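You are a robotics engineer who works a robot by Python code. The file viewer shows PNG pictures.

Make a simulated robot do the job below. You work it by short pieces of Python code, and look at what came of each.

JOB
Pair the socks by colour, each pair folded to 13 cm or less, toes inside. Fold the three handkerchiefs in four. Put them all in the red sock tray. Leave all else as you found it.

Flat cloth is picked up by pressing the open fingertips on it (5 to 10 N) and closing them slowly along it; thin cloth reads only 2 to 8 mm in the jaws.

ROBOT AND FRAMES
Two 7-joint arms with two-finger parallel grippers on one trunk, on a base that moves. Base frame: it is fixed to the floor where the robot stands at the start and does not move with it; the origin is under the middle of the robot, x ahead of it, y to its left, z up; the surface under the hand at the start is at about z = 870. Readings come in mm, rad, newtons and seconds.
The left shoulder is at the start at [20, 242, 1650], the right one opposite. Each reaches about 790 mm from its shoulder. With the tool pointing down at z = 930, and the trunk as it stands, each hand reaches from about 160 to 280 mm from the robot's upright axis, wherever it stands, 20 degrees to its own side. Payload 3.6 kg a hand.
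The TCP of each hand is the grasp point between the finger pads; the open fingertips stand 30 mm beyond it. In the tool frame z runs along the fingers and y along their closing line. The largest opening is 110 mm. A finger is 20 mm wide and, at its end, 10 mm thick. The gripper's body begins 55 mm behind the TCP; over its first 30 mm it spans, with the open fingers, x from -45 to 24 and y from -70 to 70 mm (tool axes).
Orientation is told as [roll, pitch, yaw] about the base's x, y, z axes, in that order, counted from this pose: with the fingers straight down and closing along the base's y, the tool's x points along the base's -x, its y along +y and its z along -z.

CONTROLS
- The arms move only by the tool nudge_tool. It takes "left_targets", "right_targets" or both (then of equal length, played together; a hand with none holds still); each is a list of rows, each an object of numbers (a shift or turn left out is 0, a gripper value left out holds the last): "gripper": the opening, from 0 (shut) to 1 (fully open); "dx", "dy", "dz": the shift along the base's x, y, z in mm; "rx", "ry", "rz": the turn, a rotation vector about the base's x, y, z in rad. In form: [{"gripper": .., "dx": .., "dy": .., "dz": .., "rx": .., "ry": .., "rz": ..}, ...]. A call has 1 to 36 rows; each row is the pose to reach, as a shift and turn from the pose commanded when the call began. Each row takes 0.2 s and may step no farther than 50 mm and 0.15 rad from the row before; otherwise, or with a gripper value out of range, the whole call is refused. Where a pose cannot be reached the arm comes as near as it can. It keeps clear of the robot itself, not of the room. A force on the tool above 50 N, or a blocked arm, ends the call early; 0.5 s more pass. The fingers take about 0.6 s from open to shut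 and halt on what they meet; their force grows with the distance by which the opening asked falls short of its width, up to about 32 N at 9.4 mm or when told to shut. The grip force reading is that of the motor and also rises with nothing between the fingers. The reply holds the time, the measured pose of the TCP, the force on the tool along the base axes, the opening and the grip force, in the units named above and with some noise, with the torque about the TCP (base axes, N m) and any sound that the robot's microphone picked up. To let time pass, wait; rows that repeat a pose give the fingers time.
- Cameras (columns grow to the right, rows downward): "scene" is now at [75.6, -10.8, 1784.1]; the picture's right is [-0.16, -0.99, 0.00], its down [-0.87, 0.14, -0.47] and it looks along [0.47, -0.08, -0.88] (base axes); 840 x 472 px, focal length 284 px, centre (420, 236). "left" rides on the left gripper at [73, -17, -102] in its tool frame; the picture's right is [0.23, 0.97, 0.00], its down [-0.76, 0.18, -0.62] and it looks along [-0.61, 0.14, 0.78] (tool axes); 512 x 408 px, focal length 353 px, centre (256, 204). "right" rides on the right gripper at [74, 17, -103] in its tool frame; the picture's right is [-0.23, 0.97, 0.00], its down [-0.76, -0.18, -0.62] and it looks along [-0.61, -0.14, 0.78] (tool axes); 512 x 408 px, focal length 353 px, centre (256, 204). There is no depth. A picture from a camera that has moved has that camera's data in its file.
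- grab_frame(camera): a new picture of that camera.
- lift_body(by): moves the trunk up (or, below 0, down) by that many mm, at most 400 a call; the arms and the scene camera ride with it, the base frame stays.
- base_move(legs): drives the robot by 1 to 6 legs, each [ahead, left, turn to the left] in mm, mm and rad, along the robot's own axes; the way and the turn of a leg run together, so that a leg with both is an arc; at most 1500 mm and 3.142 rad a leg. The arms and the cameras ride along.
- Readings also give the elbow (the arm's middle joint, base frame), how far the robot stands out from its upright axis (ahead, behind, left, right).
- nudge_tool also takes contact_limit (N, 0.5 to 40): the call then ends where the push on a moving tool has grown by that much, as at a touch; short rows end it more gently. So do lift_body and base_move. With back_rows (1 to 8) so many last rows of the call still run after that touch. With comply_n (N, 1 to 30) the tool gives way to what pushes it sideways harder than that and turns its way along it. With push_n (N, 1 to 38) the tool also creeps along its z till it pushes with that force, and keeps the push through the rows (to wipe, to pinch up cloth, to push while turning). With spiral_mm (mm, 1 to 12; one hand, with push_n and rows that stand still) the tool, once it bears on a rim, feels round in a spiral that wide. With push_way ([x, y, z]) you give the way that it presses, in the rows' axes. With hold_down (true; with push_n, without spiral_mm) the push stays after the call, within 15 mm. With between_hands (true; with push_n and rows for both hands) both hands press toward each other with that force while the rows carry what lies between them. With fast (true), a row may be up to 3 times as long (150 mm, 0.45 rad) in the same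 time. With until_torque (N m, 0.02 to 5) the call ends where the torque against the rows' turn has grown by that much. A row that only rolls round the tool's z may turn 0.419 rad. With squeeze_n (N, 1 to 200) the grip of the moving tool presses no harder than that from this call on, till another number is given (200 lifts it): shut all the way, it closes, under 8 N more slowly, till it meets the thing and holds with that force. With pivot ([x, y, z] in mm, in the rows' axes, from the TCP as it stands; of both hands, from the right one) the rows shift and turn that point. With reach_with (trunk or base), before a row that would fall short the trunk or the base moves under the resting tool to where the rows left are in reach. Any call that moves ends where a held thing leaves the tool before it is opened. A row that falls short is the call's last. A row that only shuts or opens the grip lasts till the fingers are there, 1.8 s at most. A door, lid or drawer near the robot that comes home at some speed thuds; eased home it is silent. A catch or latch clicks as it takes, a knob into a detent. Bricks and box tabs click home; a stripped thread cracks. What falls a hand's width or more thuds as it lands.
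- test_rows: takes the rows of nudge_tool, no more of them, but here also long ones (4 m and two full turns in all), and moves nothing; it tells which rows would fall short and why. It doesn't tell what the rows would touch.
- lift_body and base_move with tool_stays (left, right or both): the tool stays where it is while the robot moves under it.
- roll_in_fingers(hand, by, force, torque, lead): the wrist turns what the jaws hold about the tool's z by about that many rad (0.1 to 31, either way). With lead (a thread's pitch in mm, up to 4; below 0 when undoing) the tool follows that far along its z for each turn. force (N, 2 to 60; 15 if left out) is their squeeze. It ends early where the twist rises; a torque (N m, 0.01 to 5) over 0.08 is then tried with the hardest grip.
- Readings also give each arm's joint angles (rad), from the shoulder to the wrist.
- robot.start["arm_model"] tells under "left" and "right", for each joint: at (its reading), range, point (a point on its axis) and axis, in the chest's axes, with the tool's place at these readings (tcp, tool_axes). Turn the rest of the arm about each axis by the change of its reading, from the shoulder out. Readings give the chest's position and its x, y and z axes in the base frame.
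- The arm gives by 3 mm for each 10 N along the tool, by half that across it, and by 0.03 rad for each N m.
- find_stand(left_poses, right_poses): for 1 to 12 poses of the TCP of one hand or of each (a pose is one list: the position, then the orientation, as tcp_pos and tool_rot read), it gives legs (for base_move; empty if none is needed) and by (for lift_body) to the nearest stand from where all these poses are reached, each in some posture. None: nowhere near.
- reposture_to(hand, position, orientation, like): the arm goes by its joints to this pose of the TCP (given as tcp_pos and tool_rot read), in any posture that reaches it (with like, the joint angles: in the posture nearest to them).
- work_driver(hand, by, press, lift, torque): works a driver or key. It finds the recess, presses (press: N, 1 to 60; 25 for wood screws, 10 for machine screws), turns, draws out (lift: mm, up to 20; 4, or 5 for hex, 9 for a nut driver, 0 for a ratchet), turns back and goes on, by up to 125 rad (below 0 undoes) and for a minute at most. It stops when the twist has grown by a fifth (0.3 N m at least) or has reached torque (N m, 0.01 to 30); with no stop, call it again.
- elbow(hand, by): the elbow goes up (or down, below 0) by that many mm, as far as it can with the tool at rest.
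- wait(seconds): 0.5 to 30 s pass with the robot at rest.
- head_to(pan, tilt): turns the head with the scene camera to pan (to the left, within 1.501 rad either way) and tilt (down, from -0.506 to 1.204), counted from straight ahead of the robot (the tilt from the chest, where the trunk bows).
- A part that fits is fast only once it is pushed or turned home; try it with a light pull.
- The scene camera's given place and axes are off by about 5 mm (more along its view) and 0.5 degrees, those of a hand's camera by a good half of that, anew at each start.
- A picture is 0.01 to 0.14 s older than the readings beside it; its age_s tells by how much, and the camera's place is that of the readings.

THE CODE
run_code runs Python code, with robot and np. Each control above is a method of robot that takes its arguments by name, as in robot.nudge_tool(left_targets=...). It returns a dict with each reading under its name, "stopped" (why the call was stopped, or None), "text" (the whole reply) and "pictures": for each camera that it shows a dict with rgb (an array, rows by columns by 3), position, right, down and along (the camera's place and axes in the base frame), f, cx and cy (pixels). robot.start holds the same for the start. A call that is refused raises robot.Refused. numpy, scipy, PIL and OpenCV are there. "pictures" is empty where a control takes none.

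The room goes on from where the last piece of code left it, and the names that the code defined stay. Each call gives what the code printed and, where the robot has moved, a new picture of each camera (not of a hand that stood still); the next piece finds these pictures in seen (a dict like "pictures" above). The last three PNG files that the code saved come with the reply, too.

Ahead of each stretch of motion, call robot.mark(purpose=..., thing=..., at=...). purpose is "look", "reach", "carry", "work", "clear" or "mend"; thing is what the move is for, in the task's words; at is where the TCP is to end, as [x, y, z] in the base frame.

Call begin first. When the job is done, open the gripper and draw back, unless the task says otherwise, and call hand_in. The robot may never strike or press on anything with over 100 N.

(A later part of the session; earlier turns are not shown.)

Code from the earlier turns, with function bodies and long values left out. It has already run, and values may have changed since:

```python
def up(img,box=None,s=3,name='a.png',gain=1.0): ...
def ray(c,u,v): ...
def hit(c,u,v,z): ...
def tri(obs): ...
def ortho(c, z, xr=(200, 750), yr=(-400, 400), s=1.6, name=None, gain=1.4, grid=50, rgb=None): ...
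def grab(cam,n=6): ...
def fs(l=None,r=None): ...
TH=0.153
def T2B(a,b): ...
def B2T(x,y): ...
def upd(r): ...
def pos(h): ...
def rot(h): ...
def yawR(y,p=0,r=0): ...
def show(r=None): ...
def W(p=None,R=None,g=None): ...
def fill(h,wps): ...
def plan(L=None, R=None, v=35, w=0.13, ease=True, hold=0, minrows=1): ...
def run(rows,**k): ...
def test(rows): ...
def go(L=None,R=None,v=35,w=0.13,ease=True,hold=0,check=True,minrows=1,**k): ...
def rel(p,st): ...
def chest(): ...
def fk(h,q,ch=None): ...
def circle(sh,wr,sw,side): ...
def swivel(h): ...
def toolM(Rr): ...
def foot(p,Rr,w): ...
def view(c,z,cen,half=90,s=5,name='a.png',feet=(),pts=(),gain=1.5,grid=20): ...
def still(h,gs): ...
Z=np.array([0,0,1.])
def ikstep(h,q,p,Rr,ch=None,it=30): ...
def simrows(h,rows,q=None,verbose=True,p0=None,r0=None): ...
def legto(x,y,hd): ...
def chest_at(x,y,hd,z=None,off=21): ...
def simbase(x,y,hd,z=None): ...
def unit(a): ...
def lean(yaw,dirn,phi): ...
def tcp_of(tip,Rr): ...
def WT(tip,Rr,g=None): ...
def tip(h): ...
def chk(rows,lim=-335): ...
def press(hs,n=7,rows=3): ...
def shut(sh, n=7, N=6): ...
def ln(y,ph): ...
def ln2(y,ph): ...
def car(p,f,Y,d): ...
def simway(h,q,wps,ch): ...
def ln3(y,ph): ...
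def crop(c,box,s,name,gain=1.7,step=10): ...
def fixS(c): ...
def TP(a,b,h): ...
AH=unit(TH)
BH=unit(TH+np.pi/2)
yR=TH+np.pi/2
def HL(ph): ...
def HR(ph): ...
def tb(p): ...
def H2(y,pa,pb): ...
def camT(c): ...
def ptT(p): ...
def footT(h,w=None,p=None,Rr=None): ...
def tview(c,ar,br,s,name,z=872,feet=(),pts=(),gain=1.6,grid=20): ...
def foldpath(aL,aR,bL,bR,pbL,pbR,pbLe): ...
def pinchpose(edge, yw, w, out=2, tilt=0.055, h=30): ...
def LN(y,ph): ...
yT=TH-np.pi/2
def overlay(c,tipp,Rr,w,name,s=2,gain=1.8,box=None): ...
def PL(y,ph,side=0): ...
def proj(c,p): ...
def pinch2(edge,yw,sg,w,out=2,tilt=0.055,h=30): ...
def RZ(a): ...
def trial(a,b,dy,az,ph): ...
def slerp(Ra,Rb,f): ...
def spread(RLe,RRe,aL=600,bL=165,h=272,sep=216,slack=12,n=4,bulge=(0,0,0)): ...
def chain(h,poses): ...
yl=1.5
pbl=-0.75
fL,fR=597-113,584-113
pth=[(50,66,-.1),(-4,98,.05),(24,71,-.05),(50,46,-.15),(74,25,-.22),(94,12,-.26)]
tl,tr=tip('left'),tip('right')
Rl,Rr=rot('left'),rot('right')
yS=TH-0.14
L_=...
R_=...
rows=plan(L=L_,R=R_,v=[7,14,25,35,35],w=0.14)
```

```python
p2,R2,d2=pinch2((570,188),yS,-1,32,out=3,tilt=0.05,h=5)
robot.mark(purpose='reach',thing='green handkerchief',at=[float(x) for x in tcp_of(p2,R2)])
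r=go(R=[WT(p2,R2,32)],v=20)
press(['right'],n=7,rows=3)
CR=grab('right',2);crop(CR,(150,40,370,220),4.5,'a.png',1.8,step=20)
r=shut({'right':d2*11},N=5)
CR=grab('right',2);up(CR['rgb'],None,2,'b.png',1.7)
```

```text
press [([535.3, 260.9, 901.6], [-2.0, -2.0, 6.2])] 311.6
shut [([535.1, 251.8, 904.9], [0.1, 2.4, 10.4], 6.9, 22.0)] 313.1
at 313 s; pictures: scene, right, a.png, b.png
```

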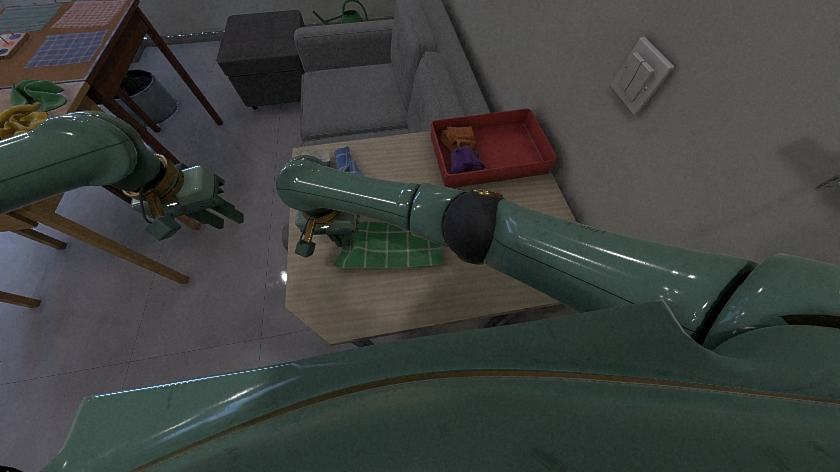

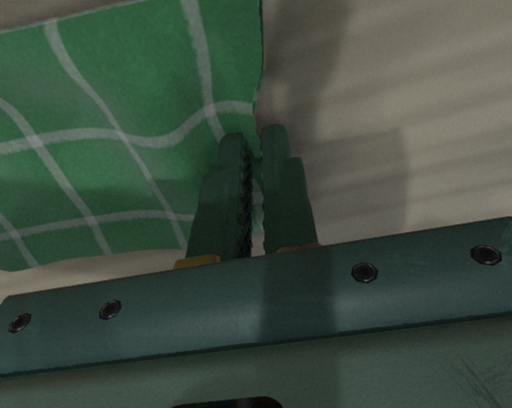

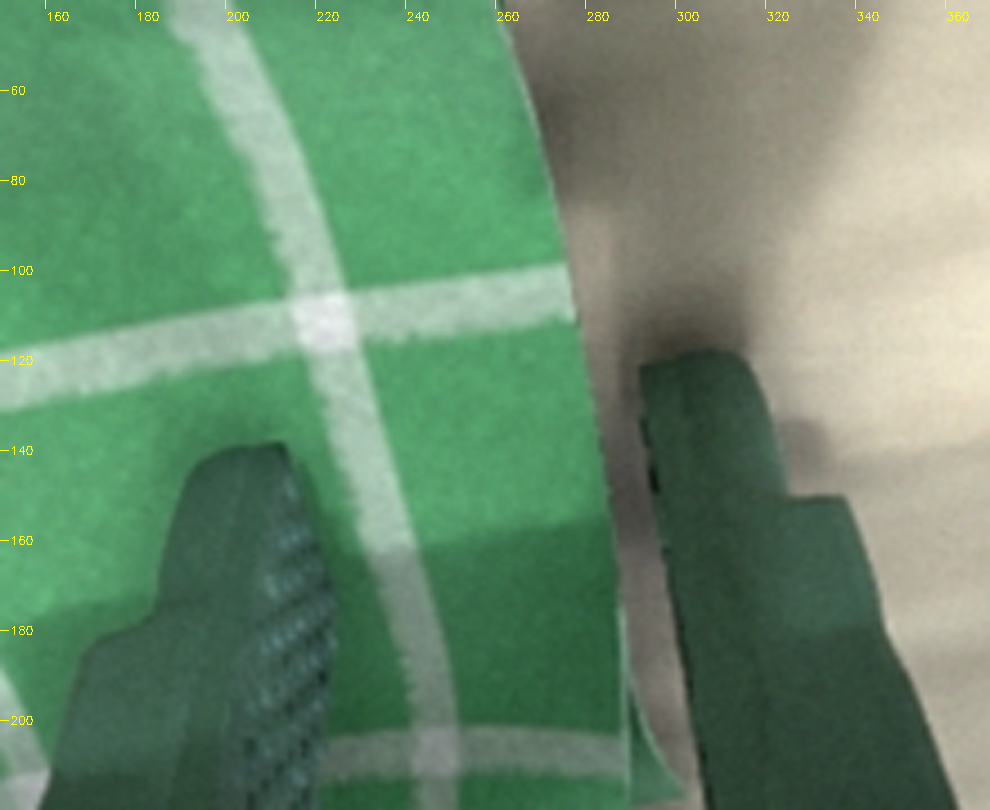

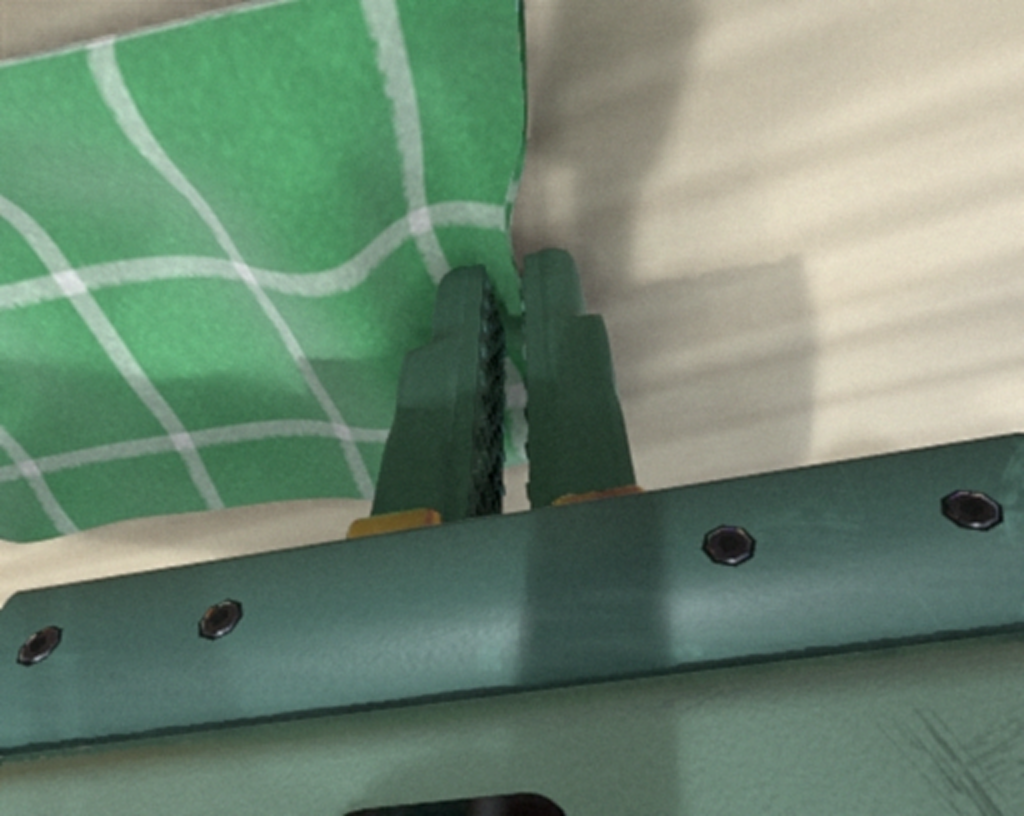

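```python
robot.mark(purpose='reach',thing='green handkerchief',at=[float(x) for x in pos('right')-d2*3])
sft=-d2*3
r=run({'right_targets':[dict(dx=float(sft[0]*f),dy=float(sft[1]*f),dz=0.5*f,gripper=0.0) for f in (0.5,1)]});show()
CR=grab('right',2);crop(CR,(150,40,370,240),4.5,'a.png',1.8,step=20)
```

```text
t=313.8 stopped=None
left p=[520.2, 438.4, 1021.4] r=[-0.159, -0.093, 0.218] F=[-0.2, 0.1, 0.5] w=29.9 g=0.1 elb=[255.8, 605.9, 1283.0]
right p=[535.3, 252.7, 905.0] r=[-0.054, -0.005, 0.018] F=[-0.8, -2.7, 10.9] w=6.7 g=21.4 elb=[419.1, 3.1, 1149.9]
base [142.9, 70.9, 0.144] out [470.0, 300.0, 580.0, 310.0] chest [159.7, 73.3, 1321.5]
at 314 s; pictures: scene, a.png
```

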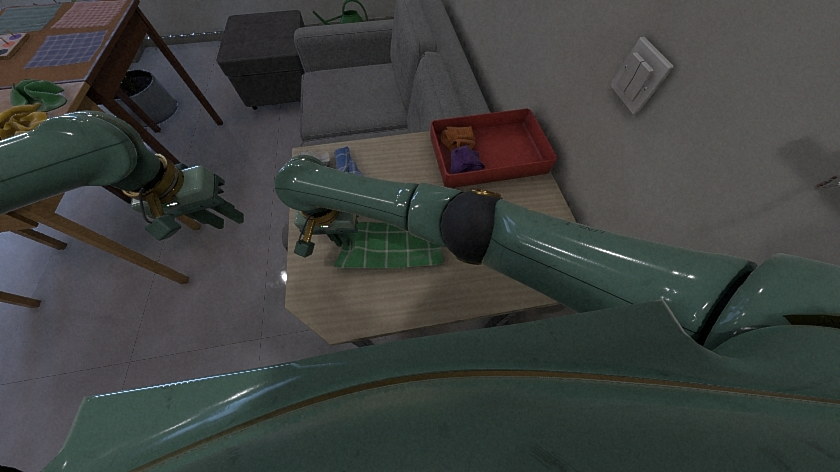

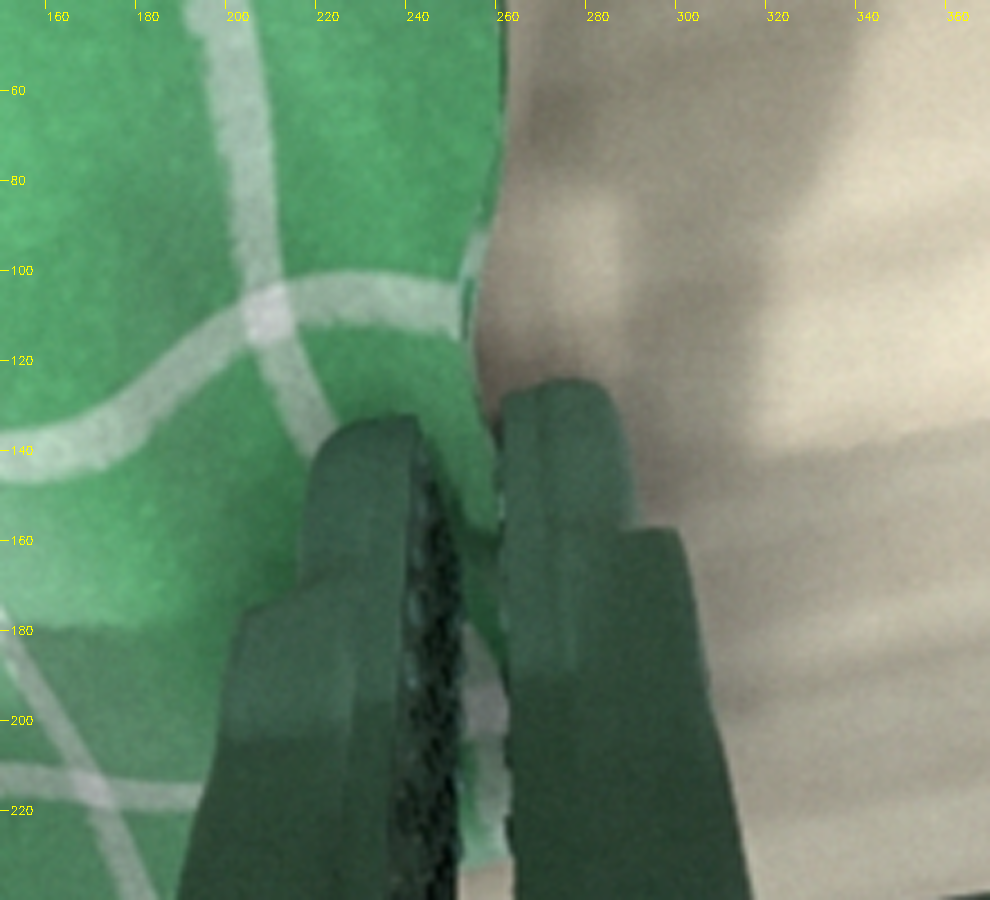

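```python
robot.mark(purpose='work',thing='green handkerchief',at=[float(x) for x in pos('right')+Z*14])
r=run({'right_targets':[dict(dz=z_,gripper=0.0) for z_ in (2,5,10,16)]},squeeze_n=200);show()
CR=grab('right',2);up(CR['rgb'],None,2,'b.png',1.7)
S=fixS(grab('scene',3));crop(S,(300,205,400,285),10,'a.png',1.9)
```

```text
t=315.0 stopped=None
left p=[520.6, 439.0, 1021.2] r=[-0.16, -0.091, 0.218] F=[0.0, 0.2, 0.3] w=29.9 g=0.0 elb=[255.8, 605.9, 1283.0]
right p=[535.2, 252.5, 917.7] r=[-0.047, 0.003, 0.017] F=[-0.5, 0.0, -0.3] w=2.5 g=32.1 elb=[423.1, -2.0, 1149.0]
base [142.9, 71.0, 0.144] out [480.0, 300.0, 580.0, 310.0] chest [160.4, 73.9, 1321.4]
at 315 s; pictures: scene, right, b.png, a.png
```

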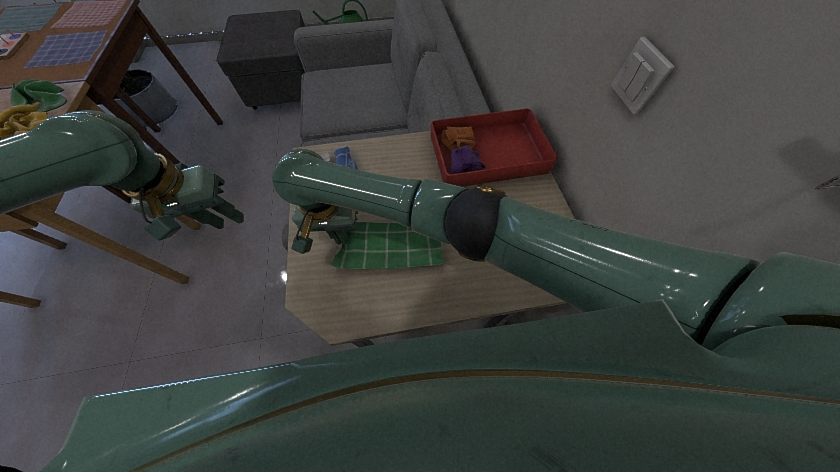

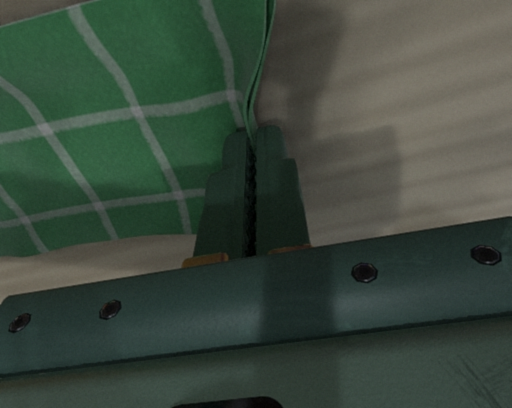

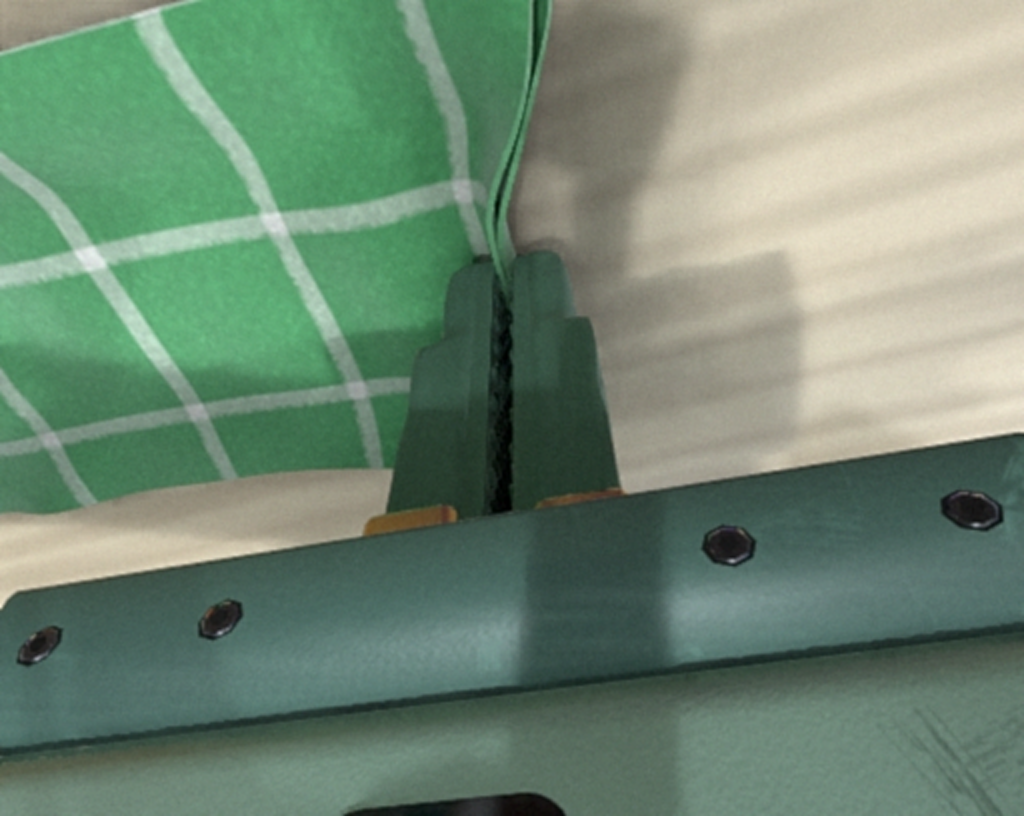

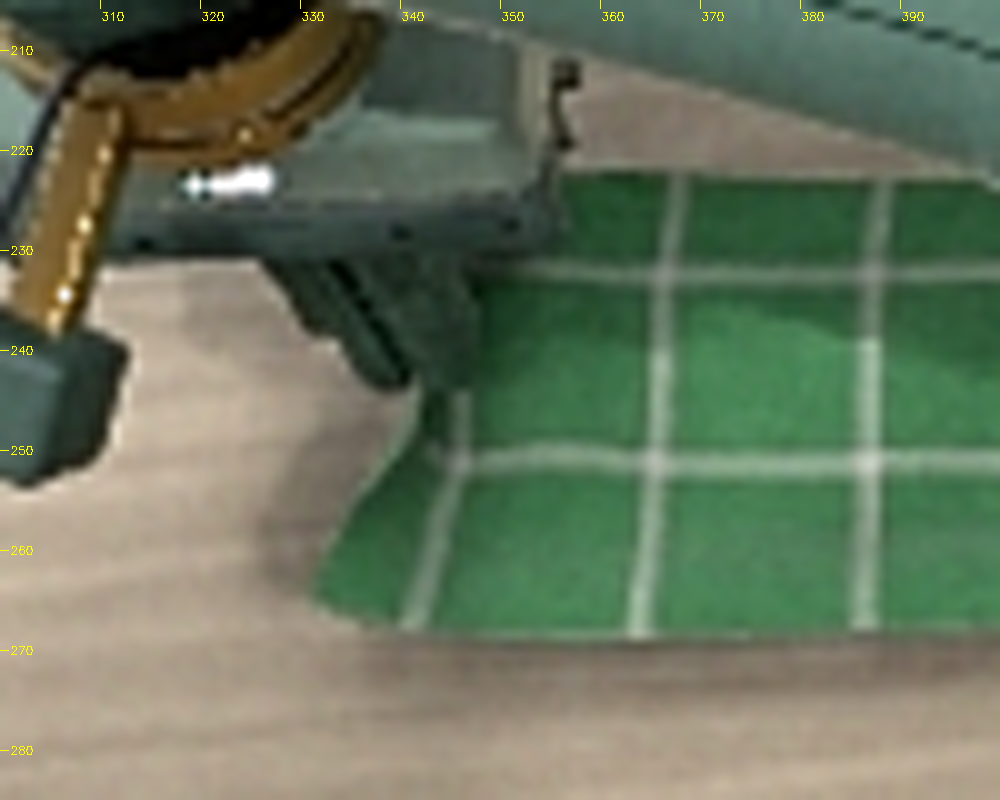

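```python
e0=np.array([570,188.]);e1=np.array([535,-57.]);dS=(e1-e0)/np.linalg.norm(e1-e0)
def SP(s,h,off=0):
    q=e0+dS*s+np.array([-dS[1],dS[0]])*off;return TP(q[0],q[1],h)
def RS(y,ph): return LN(y,-ph) if abs(ph)>1e-6 else yawR(y)
pth=[(36,55,-.05,0),(68,94,0.02,.2),(120,98,.12,.5),(160,70,.22,.8),(192,44,.28,1),(210,28,.3,1)]
R_=[WT(SP(s,h,-3),RS(yS+0.07*f,p)) for s,h,p,f in pth]
rows=plan(R=R_,v=[24,28,28,26,22,18]);print(len(rows['right_targets']))
if chk(rows):
    robot.mark(purpose='work',thing='green handkerchief',at=[float(x) for x in R_[-1][0]])
    r=run(rows);show()
    S=fixS(grab('scene',6));CR=grab('right',3)
    tview(S,(440,660),(-110,130),4,'a.png',z=876,gain=1.8)
    up(CR['rgb'],None,2,'b.png',1.7)
```

```text
12
right pred elbow end [ 389. -247. 1074.] min b -304 max err 0.0 q [ 0.57  0.43 -0.9   1.8   1.41 -1.84  1.6 ]
t=318.0 stopped=None
left p=[520.7, 438.8, 1020.9] r=[-0.159, -0.091, 0.218] F=[0.1, 0.3, 0.1] w=29.9 g=0.0 elb=[255.8, 605.9, 1283.0]
right p=[534.0, 53.7, 927.8] r=[0.293, -0.005, 0.082] F=[-0.7, 0.0, -0.5] w=2.5 g=31.7 elb=[391.9, -250.0, 1077.2]
base [142.9, 71.0, 0.144] out [470.0, 300.0, 580.0, 430.0] chest [160.4, 73.7, 1321.2]
at 318 s; pictures: scene, right, a.png, b.png
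```

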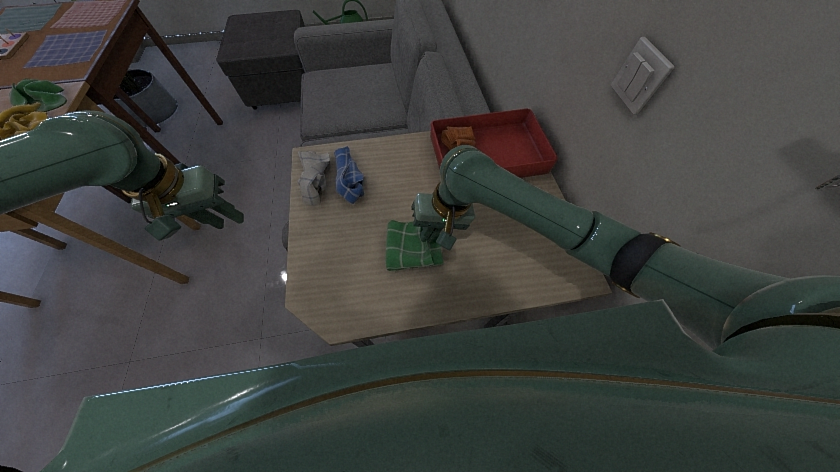

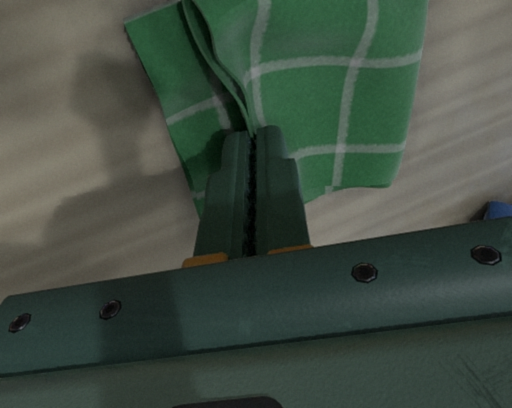

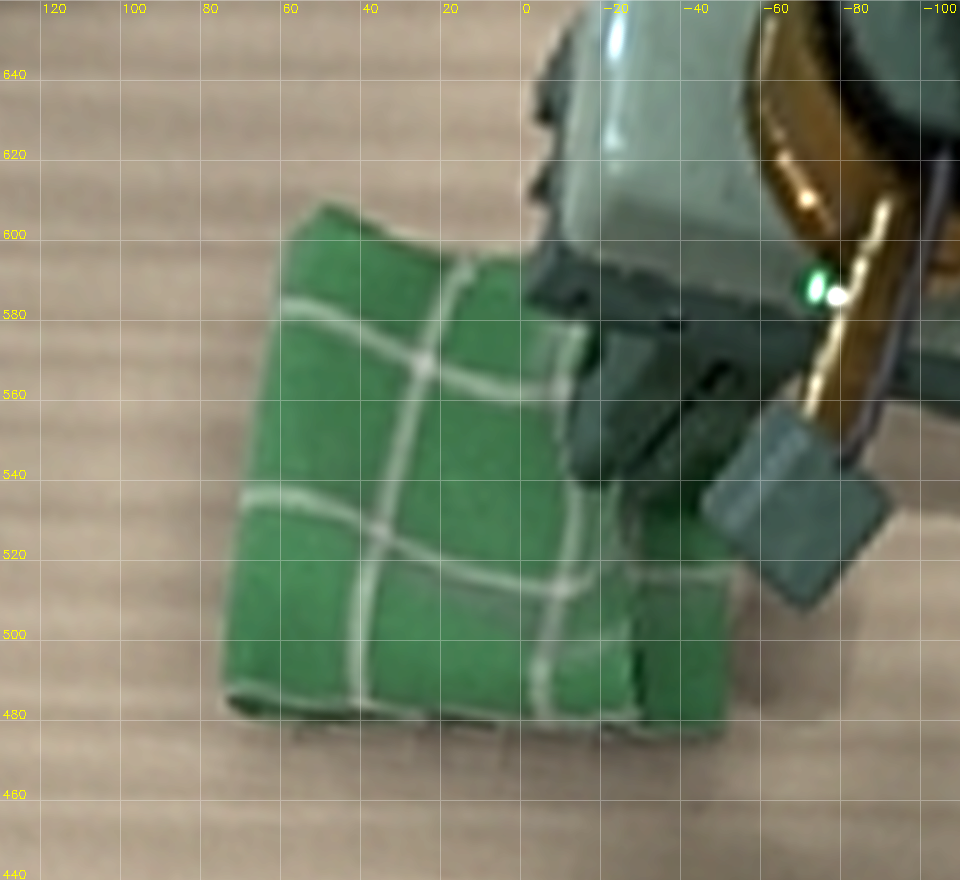

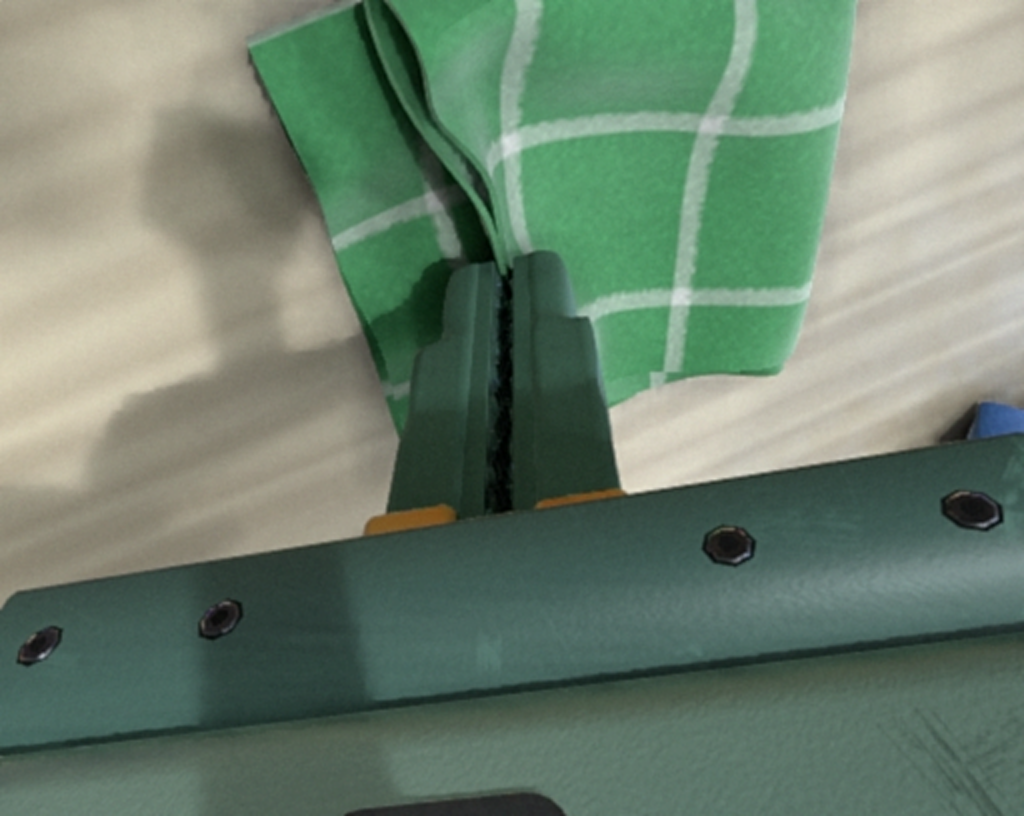

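```python
yE=yS+0.07
R_=[WT(SP(224,19,1),RS(yE,.32)),WT(SP(231,13,2),RS(yE,.32)),WT(SP(235,12,2),RS(yE,.32),12),WT(SP(244,13,2),RS(yE,.3),24),WT(SP(246,30,3),RS(yE,.2),32),WT(SP(228,42,6),RS(yE,.03),42)]
rows=plan(R=R_,v=[12,9,4,8,18,22],ease=False);print(len(rows['right_targets']))
if chk(rows):
    robot.mark(purpose='work',thing='green handkerchief',at=[float(x) for x in R_[1][0]])
    r=run(rows);show()
    S=fixS(grab('scene',6));CR=grab('right',3)
    tview(S,(440,660),(-110,130),4,'a.png',z=878,gain=1.8)
    up(CR['rgb'],None,2,'b.png',1.7)
    tview(CR,(460,620),(-100,60),6,'c.png',z=876,gain=1.6,grid=10,feet=[footT('right')])
```

```text
7
right pred elbow end [ 429. -225. 1100.] min b -327 max err 0.0 q [ 0.75  0.39 -1.07  1.76  1.55 -2.15  1.9 ]
t=319.9 stopped=None
left p=[520.8, 438.9, 1020.9] r=[-0.159, -0.091, 0.218] F=[-0.2, 0.2, 0.3] w=29.9 g=0.1 elb=[255.8, 605.9, 1283.0]
right p=[544.0, 44.6, 944.6] r=[0.035, 0.002, 0.082] F=[-0.4, -0.3, -0.1] w=41.6 g=0.0 elb=[430.9, -227.0, 1101.9]
base [142.9, 71.0, 0.144] out [470.0, 300.0, 580.0, 410.0] chest [160.3, 74.0, 1321.1]
at 320 s; pictures: scene, right, a.png, b.png, c.png
```

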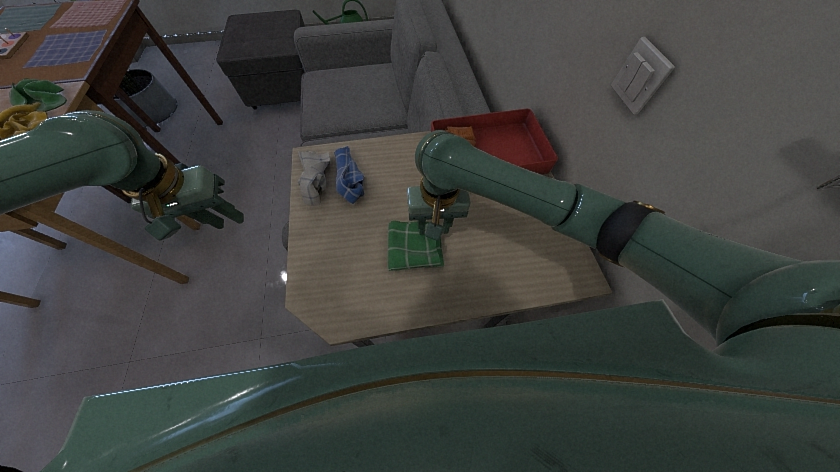

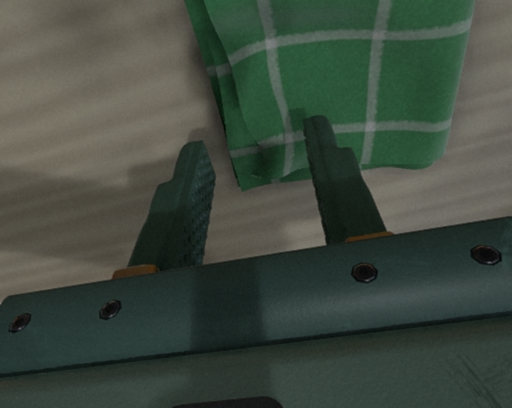

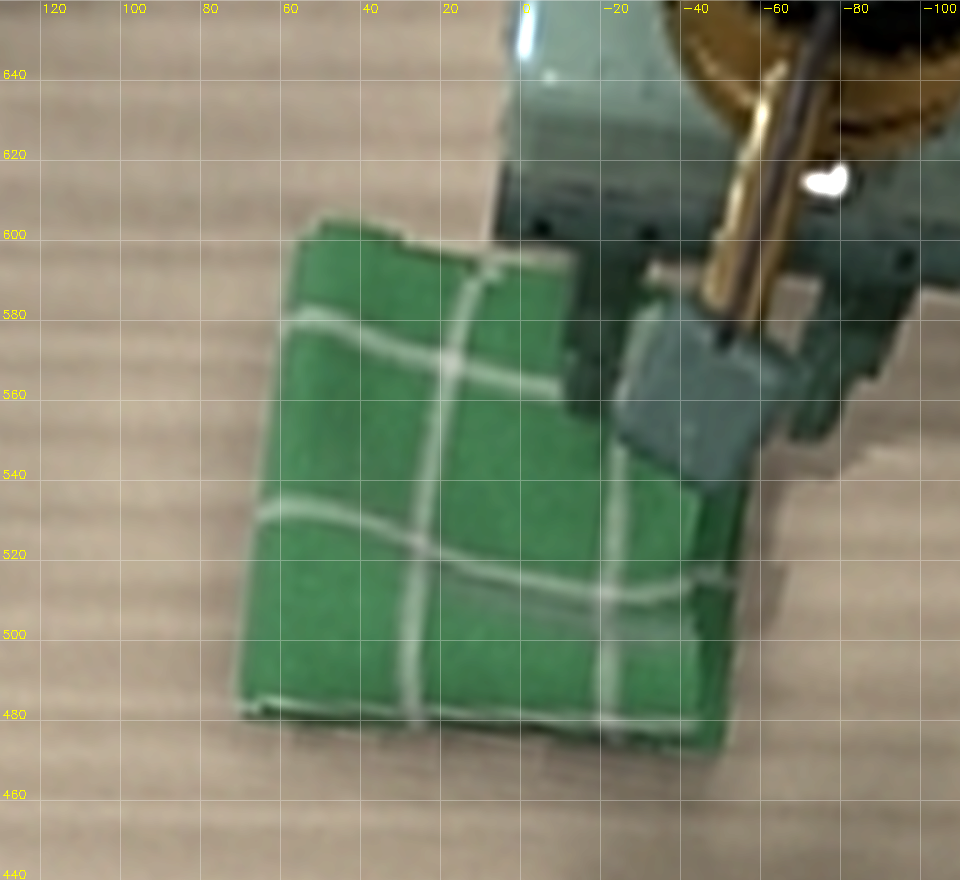

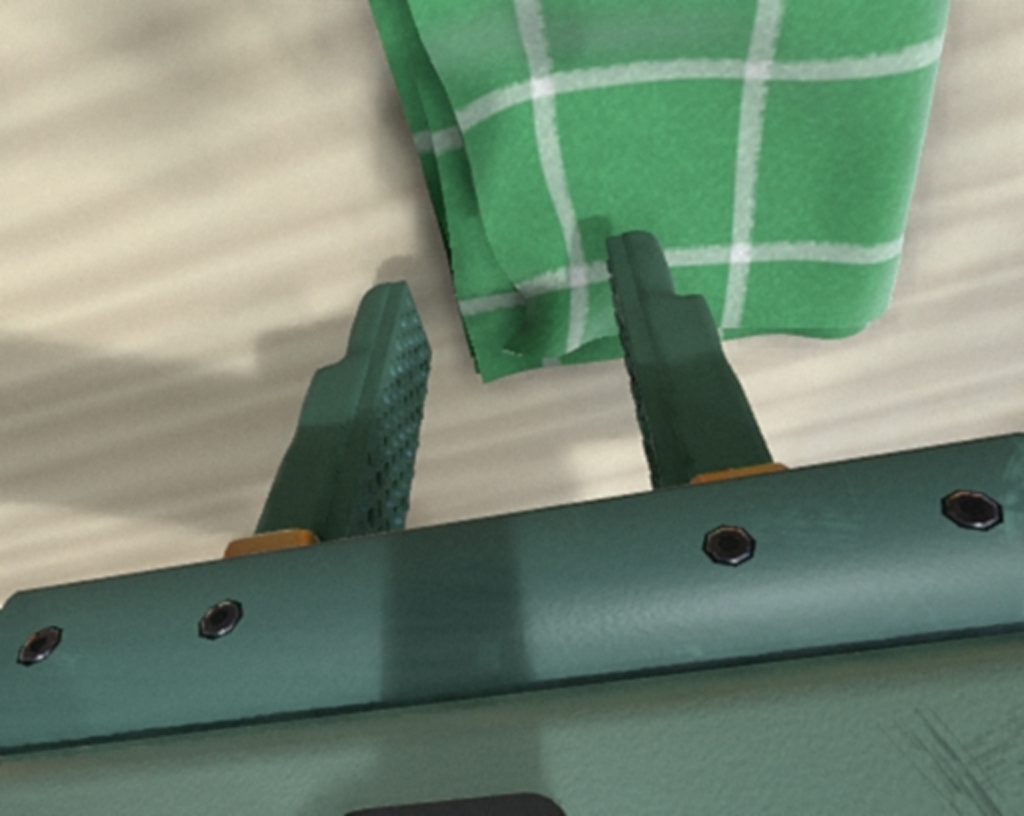

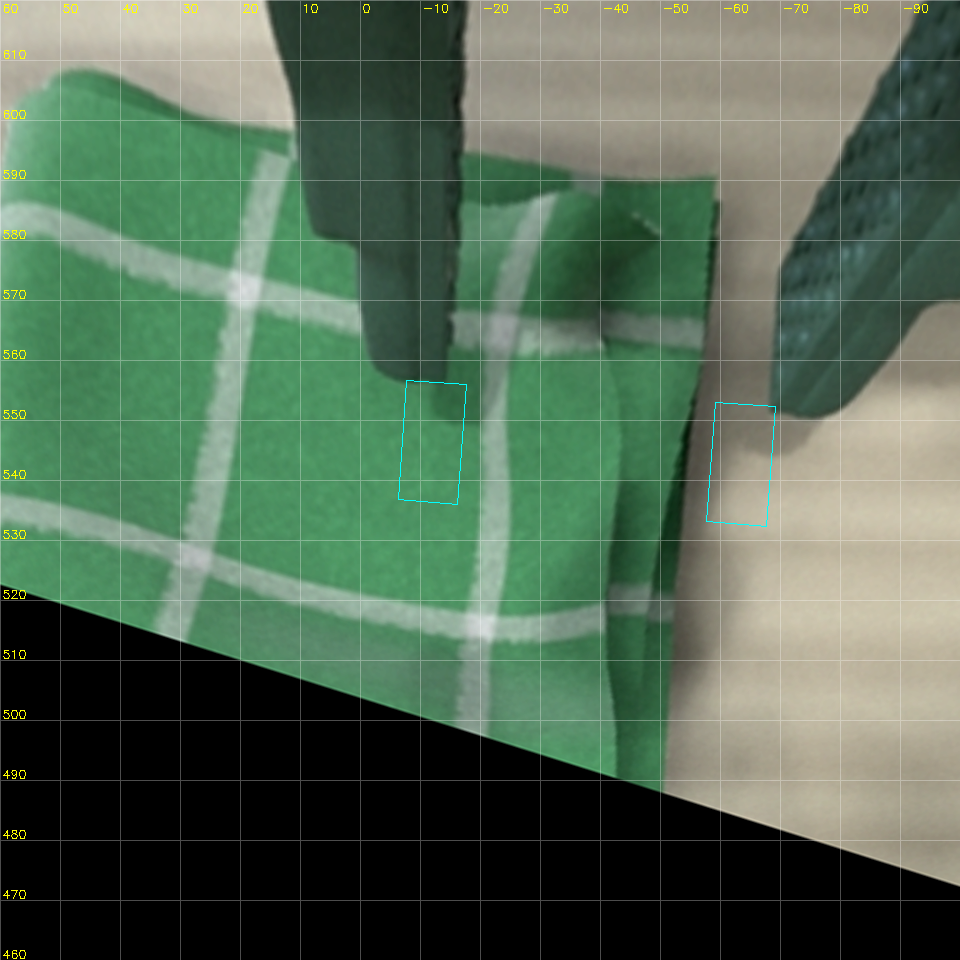

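```python
p3,R3,d3=pinch2((540,-55),yE,1,44,out=3,tilt=0.03,h=6)
robot.mark(purpose='reach',thing='green handkerchief',at=[float(x) for x in tcp_of(p3,R3)])
r=go(R=[WT(p3,R3,44)],v=18)
press(['right'],n=7,rows=3)
r=shut({'right':d3*15},N=7)
CR=grab('right',2);up(CR['rgb'],None,2,'b.png',1.7)
```

```text
press [([541.0, 45.4, 902.7], [-0.9, -1.3, 4.7])] 321.9
shut [([539.7, 59.6, 903.0], [-0.5, -2.2, 6.0], 11.0, 32.3)] 323.7
at 324 s; pictures: scene, right, b.png
```

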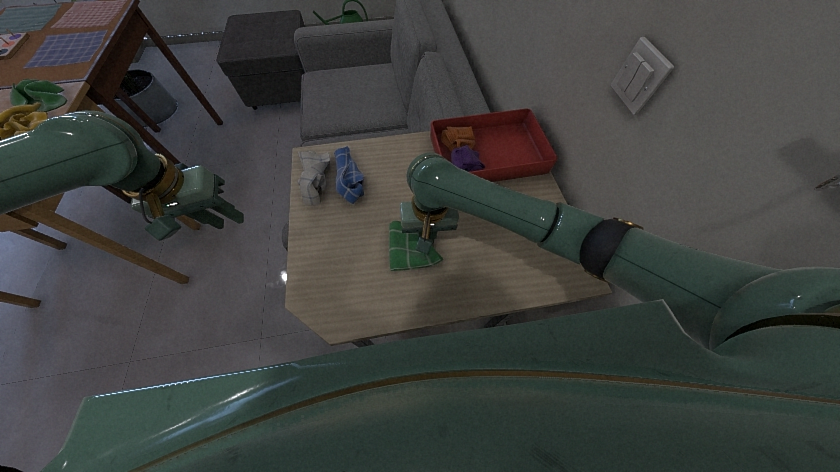

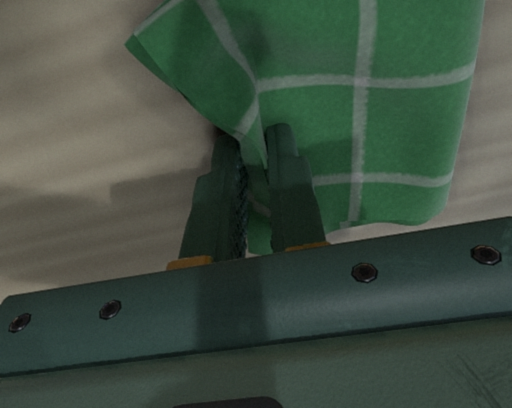

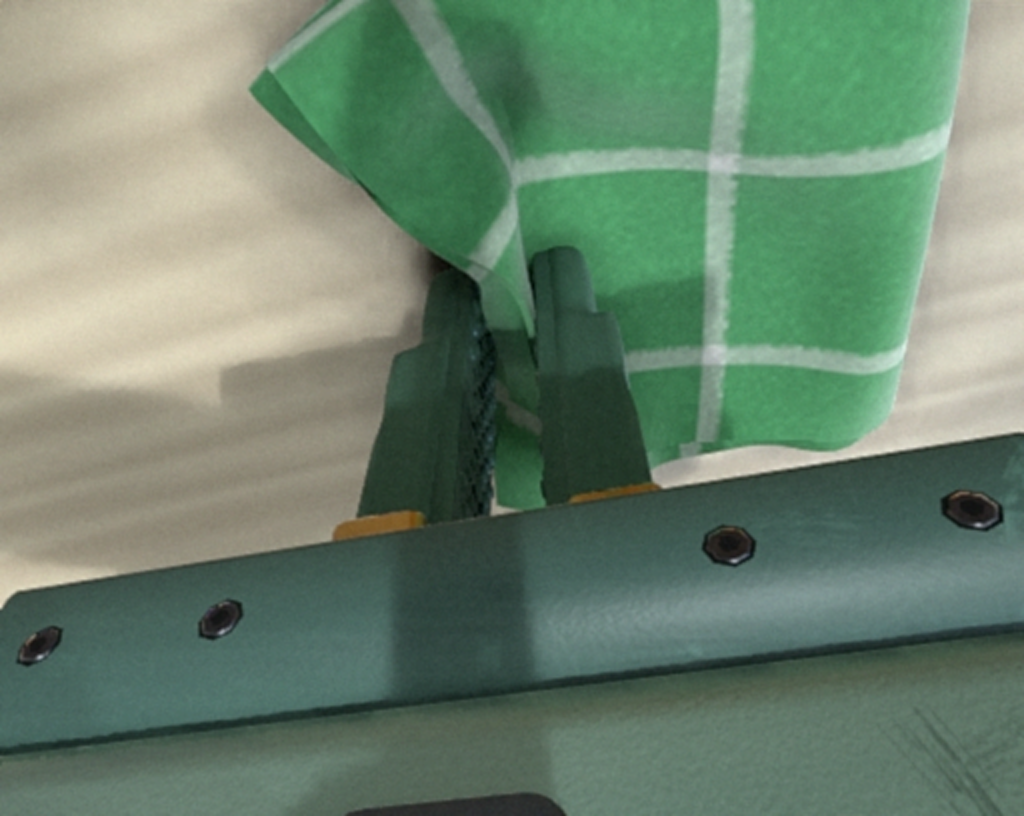

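```python
t0=tip('right')
R_=[WT(t0+Z*8,rot('right')),WT(t0+Z*30+d3*4,RS(yE,.1)),WT(t0+Z*62+d3*18,RS(yE,.25))]
rows=plan(R=R_,v=[5,14,22],ease=False)
if chk(rows):
    robot.mark(purpose='carry',thing='green handkerchief',at=[float(x) for x in tcp_of(TP(755,-285,18),LN(yT,-0.5))])
    r=run(rows,squeeze_n=200);show()
    S=fixS(grab('scene',4));CR=grab('right',2)
    crop(S,(370,190,470,285),10,'a.png',1.9)
    up(CR['rgb'],None,2,'b.png',1.7)
```

```text
right pred elbow end [ 417. -230. 1091.] min b -291 max err 0.0 q [ 0.69  0.39 -0.96  1.82  1.52 -1.98  1.77]
t=325.9 stopped=None
left p=[520.7, 438.8, 1021.0] r=[-0.159, -0.091, 0.218] F=[-0.2, 0.0, 0.6] w=29.9 g=0.0 elb=[255.8, 605.9, 1283.0]
right p=[538.0, 72.4, 960.3] r=[0.248, 0.003, 0.089] F=[-0.7, -0.1, -0.6] w=9.9 g=28.1 elb=[418.2, -229.8, 1091.1]
base [142.9, 71.0, 0.144] out [470.0, 300.0, 580.0, 410.0] chest [160.4, 73.6, 1321.1]
at 326 s; pictures: scene, right, a.png, b.png
```

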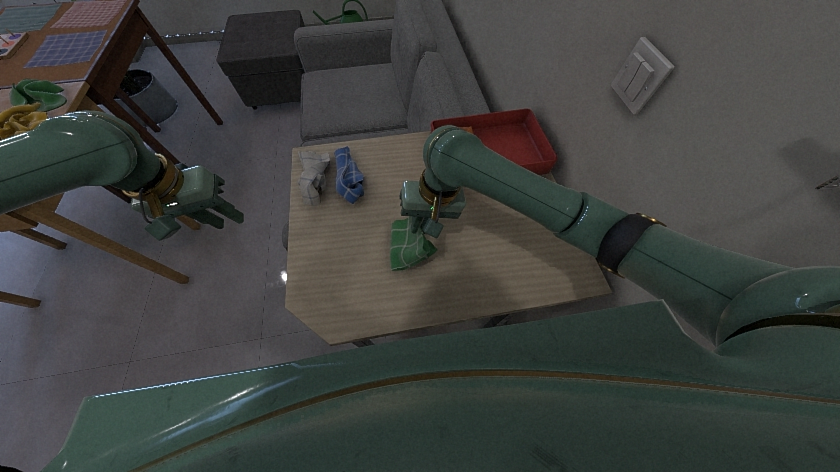

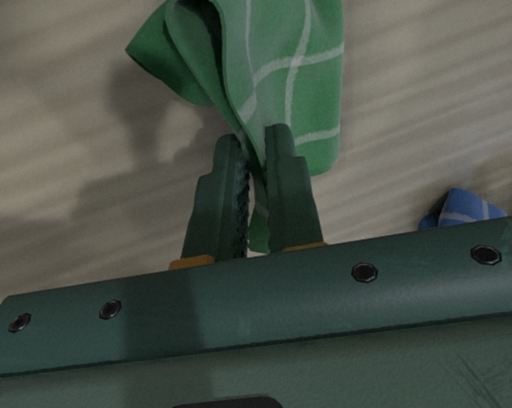

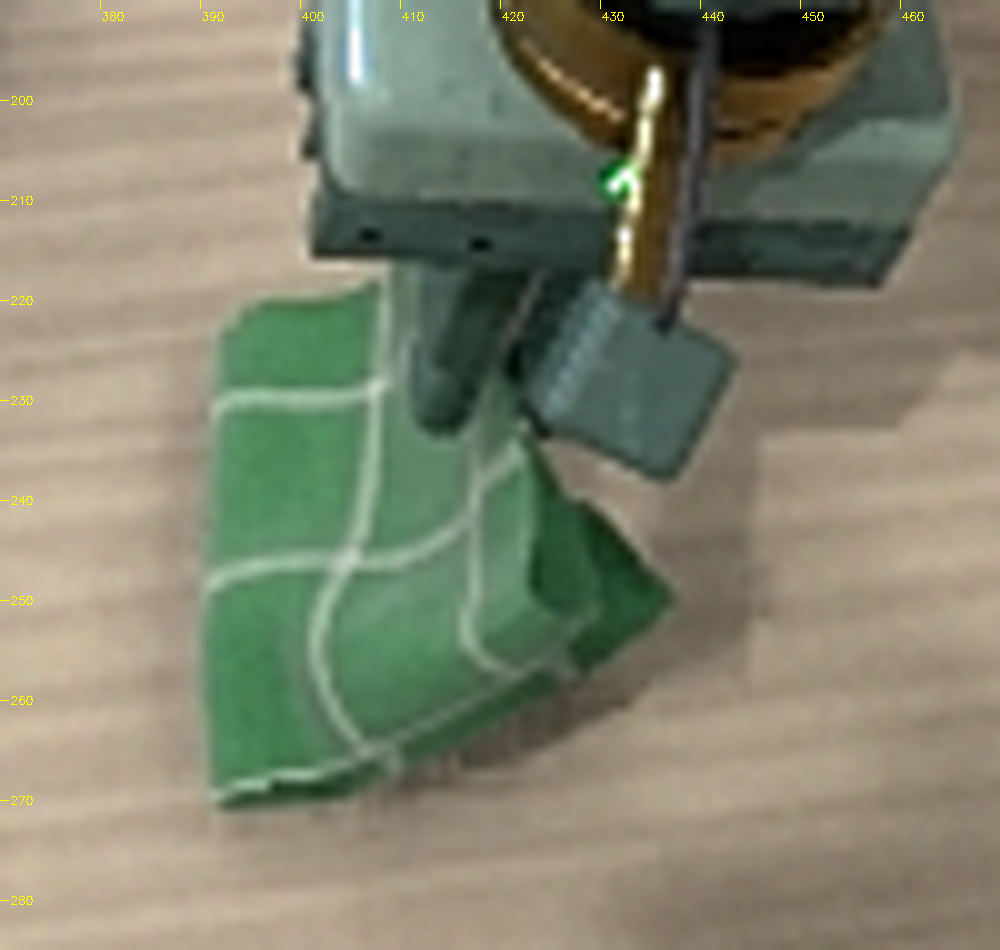

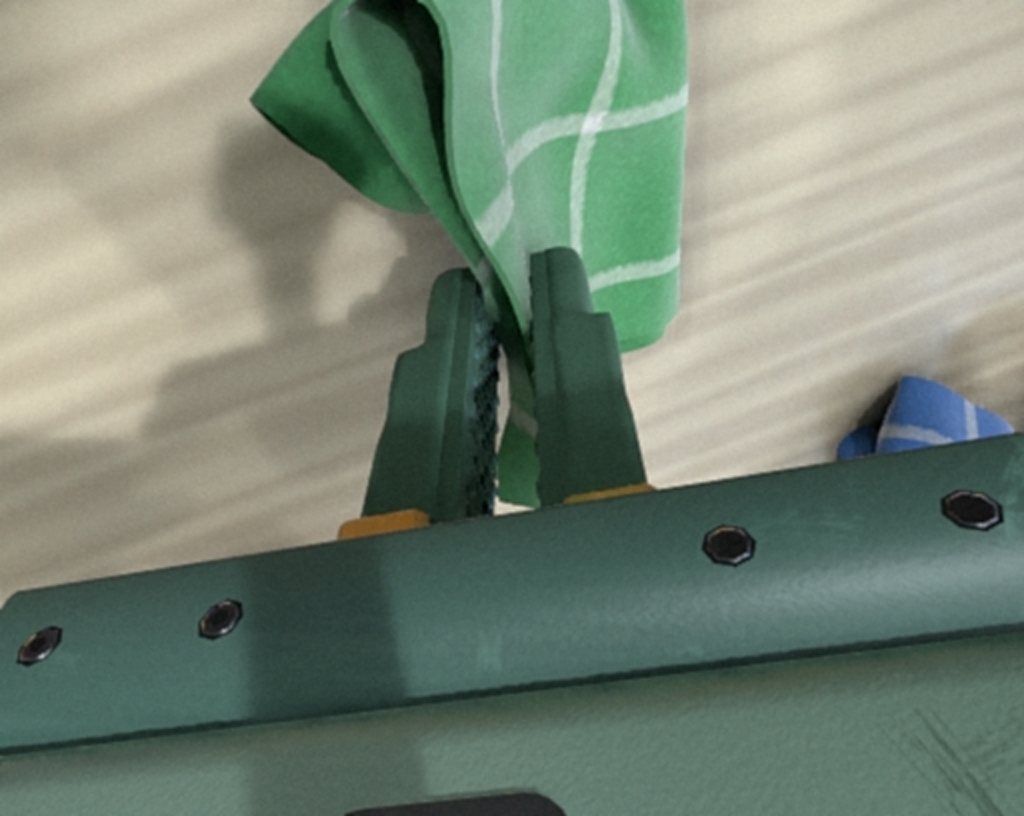

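```python
bT=-284
R_=[WT(TP(556,-5,118),RS(0.0,.35)),WT(TP(625,-55,168),RS(-0.35,.45)),WT(TP(720,-175,182),RS(-0.95,.55)),WT(TP(800,-268,168),RS(yT,.62)),WT(TP(832,bT,130),RS(yT,.65))]
rows=plan(R=R_,v=[30,36,40,36,26]);print(len(rows['right_targets']))
if chk(rows):
    robot.mark(purpose='carry',thing='green handkerchief',at=[float(x) for x in tcp_of(TP(750,bT,18),LN(yT,-0.4))])
    r=run(rows);show()
    S=fixS(grab('scene',4));CR=grab('right',2)
    crop(S,(440,70,580,200),7,'a.png',1.8)
    up(CR['rgb'],None,2,'b.png',1.7)
```

```text
17
right pred elbow end [ 459. -260. 1149.] min b -360 max err 0.0 q [ 0.89  0.48 -0.54  1.13  0.94 -1.31  2.17]
elbow near wall
at 326 s; pictures: scene
```

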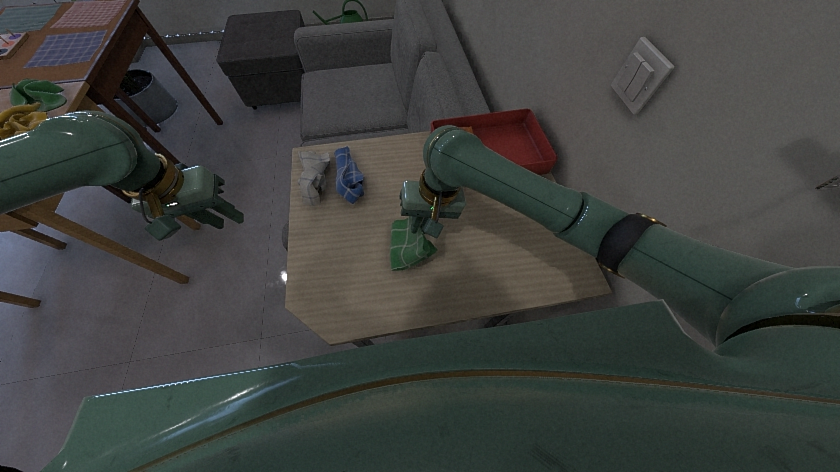

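```python
print(swivel('right'))
R_=[WT(TP(570,0,115),RS(0.0,.25)),WT(TP(665,-30,160),RS(-0.4,.28)),WT(TP(765,-150,172),RS(-1.0,.42)),WT(TP(822,-255,160),RS(yT,.58)),WT(TP(835,bT,128),RS(yT,.62))]
rows=plan(R=R_,v=[30,36,40,36,26]);print(len(rows['right_targets']),chk(rows))
chain('right',R_+[WT(TP(800,bT,85),RS(yT,.58)),WT(TP(770,bT,50),RS(yT,.5)),WT(TP(750,bT,15),RS(yT,.38))])
```

```text
(47, 0)
right pred elbow end [ 467. -261. 1161.] min b -329 max err 0.0 q [ 0.94  0.5  -0.63  1.07  1.   -1.3   2.19]
17 True
right [569.  -7. 144.] [ 0.84  0.38 -0.96  1.81  1.67 -2.07  1.95] 0.0 elb [ 410. -287.  248.]
right [661. -37. 189.] [ 0.98  0.35 -0.87  1.57  1.65 -2.05  2.13] 0.0 elb [ 440. -279.  284.]
right [ 754. -155.  199.] [ 0.99  0.44 -0.71  1.38  1.38 -1.81  2.26] 0.0 elb [ 434. -312.  294.]
right [ 806. -255.  185.] [ 0.97  0.5  -0.64  1.21  1.06 -1.5   2.35] 0.0 elb [ 426. -328.  294.]
right [ 818. -284.  152.] [ 0.95  0.5  -0.64  1.07  1.   -1.29  2.19] 0.0 elb [ 422. -329.  290.]
right [ 784. -284.  110.] [ 0.82  0.55 -0.64  1.18  0.99 -1.28  2.24] 0.0 elb [ 396. -343.  267.]
right [ 756. -284.   76.] [ 0.76  0.57 -0.65  1.21  1.02 -1.32  2.27] 0.0 elb [ 382. -347.  256.]
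right [ 739. -284.   43.] [ 0.76  0.53 -0.67  1.12  1.07 -1.37  2.24] 0.0 elb [ 386. -338.  252.]
at 326 s; pictures: scene
```

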